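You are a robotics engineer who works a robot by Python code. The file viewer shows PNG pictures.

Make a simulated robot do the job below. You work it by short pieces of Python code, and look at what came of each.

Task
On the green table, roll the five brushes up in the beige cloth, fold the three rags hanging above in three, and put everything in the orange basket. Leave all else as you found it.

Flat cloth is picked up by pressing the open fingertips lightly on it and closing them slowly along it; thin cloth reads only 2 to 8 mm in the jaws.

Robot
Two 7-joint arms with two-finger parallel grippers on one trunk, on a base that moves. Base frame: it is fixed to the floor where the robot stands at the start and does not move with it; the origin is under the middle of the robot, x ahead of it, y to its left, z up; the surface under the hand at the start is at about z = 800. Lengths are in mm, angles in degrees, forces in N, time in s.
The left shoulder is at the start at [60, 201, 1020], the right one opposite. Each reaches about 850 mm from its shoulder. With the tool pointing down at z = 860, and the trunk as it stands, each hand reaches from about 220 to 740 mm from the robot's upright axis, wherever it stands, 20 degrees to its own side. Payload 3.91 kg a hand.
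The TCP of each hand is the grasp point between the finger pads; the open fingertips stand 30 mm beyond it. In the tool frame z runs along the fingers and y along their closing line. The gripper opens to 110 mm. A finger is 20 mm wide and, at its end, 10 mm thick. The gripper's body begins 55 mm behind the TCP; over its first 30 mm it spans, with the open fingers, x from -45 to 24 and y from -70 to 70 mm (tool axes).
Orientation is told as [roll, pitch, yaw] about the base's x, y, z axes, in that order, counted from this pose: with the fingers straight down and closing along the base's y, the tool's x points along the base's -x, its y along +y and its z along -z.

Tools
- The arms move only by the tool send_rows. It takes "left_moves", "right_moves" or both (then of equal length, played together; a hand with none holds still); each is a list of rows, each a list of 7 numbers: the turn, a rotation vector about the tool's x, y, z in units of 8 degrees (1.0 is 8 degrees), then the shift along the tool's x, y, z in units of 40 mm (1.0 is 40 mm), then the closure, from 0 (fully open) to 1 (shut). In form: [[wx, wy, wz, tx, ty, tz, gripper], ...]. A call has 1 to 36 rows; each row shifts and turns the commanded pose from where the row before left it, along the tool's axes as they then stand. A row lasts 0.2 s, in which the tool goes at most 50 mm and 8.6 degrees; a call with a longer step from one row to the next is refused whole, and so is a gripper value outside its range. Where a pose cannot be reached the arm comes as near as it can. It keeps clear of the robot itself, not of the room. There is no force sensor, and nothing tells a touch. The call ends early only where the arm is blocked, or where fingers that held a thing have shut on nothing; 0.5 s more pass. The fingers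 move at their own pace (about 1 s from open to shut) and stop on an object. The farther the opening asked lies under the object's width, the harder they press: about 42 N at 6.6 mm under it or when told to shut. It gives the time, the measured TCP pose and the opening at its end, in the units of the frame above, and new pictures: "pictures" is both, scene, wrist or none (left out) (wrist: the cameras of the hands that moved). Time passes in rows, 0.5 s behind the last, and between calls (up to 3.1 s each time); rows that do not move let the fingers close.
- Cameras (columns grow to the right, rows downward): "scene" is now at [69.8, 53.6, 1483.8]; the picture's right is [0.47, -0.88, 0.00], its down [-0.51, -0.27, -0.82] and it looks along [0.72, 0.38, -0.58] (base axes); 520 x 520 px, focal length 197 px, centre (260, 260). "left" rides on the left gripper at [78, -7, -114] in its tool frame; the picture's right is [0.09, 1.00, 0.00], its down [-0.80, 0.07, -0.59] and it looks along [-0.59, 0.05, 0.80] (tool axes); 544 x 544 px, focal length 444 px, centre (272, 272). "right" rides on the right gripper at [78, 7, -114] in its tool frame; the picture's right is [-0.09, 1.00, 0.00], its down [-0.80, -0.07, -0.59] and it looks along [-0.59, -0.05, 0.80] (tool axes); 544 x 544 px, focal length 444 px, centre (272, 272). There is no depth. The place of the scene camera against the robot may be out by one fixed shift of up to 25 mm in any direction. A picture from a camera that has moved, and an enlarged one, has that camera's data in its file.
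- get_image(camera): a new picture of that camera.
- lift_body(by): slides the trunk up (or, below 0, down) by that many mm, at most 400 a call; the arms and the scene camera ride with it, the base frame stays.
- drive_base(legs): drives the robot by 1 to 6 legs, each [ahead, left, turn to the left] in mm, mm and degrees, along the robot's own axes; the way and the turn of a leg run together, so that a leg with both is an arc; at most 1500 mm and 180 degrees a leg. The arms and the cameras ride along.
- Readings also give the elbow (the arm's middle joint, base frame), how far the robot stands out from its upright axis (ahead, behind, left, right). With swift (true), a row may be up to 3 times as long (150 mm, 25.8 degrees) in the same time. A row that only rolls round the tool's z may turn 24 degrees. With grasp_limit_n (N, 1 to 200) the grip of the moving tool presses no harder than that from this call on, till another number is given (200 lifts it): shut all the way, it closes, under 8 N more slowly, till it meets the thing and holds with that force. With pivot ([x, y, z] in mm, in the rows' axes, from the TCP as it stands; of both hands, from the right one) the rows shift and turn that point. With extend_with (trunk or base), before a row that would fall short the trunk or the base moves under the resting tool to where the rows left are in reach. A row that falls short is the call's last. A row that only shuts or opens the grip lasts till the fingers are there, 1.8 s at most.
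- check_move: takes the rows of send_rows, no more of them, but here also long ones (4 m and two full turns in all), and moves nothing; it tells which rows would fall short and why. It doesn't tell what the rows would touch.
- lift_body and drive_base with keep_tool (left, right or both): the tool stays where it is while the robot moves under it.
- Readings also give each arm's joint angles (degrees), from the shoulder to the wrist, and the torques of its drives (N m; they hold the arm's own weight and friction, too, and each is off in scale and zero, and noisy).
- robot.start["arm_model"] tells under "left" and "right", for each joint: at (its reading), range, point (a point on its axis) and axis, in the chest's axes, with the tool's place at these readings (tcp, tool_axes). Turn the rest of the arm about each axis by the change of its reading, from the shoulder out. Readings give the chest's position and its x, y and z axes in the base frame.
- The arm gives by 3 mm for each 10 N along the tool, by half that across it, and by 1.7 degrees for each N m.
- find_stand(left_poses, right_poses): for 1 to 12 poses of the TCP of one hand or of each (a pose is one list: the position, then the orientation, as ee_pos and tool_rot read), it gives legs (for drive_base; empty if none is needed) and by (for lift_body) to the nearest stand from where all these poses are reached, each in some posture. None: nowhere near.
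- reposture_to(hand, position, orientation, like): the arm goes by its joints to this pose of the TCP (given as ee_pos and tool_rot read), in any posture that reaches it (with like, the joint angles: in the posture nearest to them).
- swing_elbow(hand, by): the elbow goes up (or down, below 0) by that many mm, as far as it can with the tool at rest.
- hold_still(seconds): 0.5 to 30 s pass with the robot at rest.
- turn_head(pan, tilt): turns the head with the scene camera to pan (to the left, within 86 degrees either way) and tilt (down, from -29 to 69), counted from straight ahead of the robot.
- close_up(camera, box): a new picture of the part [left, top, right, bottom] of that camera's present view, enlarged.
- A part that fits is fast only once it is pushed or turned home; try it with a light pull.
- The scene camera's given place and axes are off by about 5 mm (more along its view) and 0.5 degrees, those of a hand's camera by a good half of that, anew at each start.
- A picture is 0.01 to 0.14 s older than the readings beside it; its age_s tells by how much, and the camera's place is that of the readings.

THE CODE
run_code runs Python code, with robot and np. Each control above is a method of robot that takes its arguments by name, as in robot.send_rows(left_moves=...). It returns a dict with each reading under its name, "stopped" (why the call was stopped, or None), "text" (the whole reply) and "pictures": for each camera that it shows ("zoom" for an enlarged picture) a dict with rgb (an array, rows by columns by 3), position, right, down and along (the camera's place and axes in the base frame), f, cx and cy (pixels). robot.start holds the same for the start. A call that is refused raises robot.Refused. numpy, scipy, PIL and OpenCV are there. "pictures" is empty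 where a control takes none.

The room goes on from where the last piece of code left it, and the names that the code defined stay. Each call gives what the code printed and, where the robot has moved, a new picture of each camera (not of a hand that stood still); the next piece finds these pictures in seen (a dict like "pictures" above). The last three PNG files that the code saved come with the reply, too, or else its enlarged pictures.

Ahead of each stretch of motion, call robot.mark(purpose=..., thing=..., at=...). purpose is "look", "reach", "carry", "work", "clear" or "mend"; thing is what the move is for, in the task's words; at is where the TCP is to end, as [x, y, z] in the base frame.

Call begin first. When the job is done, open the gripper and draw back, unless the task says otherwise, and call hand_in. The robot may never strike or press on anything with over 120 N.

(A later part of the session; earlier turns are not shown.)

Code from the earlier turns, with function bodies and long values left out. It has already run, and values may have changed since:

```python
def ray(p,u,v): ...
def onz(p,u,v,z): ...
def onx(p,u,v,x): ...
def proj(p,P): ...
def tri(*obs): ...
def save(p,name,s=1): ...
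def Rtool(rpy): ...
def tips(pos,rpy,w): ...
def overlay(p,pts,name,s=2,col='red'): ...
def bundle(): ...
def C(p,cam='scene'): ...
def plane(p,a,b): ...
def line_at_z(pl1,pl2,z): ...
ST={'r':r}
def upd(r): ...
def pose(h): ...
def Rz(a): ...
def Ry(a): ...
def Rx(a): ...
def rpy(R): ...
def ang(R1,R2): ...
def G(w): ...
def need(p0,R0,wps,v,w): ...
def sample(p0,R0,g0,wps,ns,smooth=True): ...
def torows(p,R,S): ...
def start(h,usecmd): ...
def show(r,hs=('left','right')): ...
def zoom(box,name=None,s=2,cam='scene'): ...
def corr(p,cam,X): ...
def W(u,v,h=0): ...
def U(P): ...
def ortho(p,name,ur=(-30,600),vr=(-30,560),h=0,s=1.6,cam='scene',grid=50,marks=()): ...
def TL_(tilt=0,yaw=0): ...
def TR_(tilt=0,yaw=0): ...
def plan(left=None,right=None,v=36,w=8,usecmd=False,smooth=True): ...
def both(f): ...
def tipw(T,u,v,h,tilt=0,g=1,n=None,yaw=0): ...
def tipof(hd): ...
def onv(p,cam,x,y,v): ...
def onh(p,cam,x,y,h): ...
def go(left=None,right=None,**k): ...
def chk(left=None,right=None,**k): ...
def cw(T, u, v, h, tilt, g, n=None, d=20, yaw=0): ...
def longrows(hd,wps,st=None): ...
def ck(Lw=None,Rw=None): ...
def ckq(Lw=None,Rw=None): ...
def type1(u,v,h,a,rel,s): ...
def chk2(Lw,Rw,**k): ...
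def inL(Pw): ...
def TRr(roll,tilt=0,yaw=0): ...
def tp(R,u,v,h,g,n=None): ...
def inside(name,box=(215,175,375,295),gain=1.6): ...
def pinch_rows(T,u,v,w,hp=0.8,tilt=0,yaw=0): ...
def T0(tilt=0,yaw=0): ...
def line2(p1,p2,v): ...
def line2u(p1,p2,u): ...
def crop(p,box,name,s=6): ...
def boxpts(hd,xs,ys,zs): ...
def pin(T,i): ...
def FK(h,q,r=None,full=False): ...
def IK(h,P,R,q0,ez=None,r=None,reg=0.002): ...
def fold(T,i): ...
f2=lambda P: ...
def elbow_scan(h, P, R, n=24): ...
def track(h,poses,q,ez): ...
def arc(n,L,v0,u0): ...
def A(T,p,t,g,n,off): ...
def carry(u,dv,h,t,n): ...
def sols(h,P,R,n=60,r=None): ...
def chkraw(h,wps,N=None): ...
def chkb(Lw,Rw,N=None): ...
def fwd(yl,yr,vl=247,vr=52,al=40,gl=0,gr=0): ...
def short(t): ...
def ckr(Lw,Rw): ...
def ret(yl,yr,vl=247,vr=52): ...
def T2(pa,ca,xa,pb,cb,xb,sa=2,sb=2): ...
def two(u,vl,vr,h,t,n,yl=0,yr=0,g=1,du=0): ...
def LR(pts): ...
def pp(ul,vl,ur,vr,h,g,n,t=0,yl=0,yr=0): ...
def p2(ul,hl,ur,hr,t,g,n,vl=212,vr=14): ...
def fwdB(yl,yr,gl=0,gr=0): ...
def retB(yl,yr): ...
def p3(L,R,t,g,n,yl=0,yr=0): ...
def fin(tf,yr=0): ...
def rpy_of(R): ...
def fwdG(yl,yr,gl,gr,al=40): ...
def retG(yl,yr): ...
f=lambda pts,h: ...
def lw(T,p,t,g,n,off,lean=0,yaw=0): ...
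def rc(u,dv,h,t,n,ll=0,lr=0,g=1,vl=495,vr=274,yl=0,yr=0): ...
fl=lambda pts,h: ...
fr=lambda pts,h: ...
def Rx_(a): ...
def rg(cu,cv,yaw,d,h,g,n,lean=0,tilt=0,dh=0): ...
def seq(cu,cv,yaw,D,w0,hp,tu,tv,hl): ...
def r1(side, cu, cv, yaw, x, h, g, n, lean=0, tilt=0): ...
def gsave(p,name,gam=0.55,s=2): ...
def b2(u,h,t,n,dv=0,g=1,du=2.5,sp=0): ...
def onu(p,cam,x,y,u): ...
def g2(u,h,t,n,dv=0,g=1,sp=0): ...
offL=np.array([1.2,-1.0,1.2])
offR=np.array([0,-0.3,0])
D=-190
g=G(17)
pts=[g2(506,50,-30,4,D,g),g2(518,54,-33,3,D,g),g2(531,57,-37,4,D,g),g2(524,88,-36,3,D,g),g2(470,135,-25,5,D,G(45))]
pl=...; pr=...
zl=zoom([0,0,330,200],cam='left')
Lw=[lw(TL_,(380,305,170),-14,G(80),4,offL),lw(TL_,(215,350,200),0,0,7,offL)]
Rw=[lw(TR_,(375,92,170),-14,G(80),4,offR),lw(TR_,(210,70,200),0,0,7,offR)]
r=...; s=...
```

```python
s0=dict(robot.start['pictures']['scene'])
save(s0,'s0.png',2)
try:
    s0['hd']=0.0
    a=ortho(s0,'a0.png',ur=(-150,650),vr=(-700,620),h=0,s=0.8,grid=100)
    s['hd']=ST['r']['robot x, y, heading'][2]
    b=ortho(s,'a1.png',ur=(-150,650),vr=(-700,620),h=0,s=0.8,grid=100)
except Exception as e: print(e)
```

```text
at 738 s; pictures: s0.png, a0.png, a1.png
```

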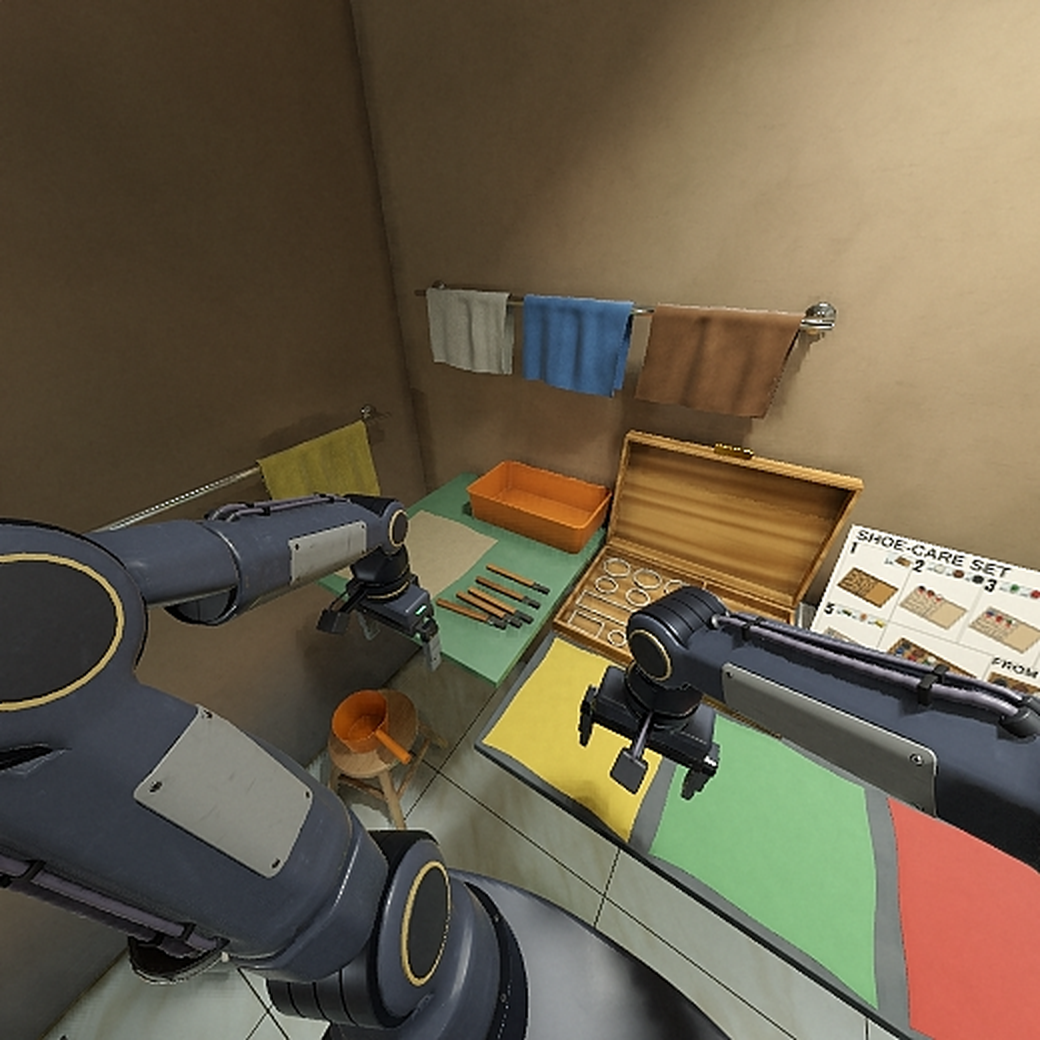

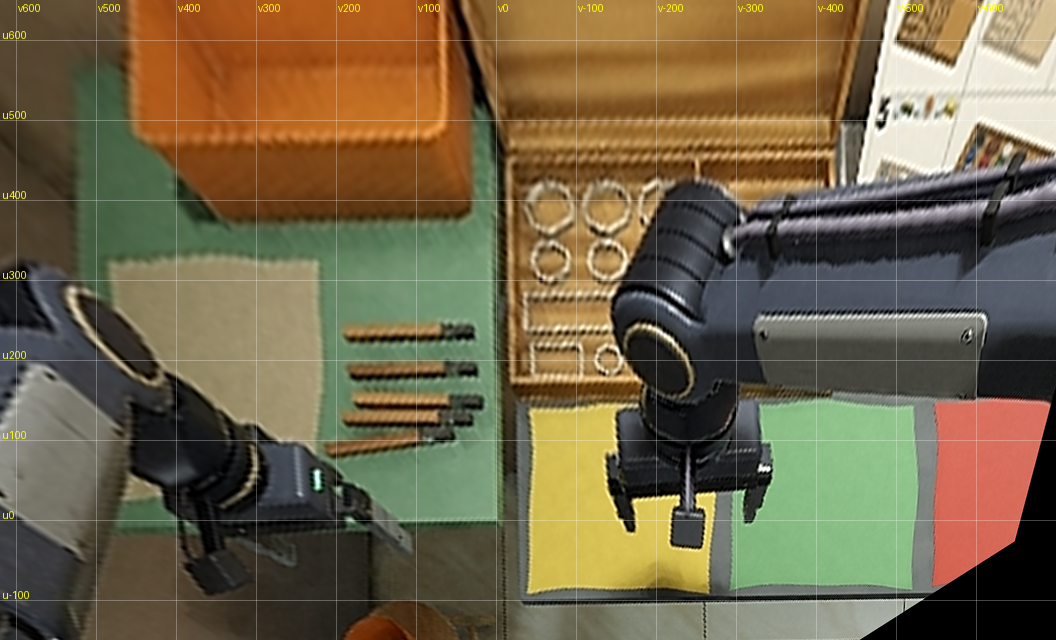

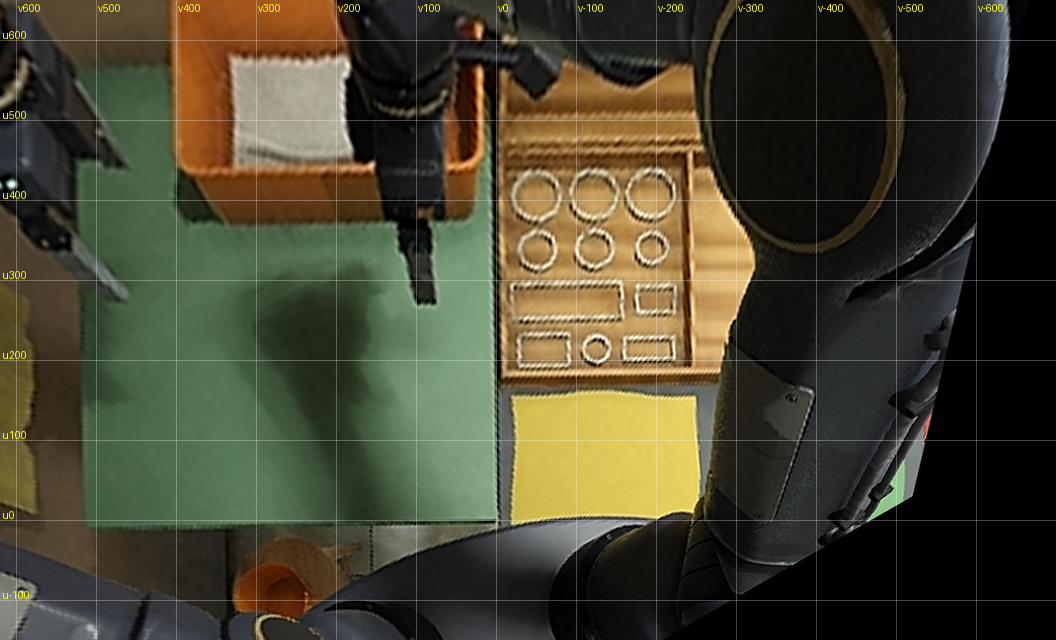

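Request:
hand_in()

```text
Handed in.
```

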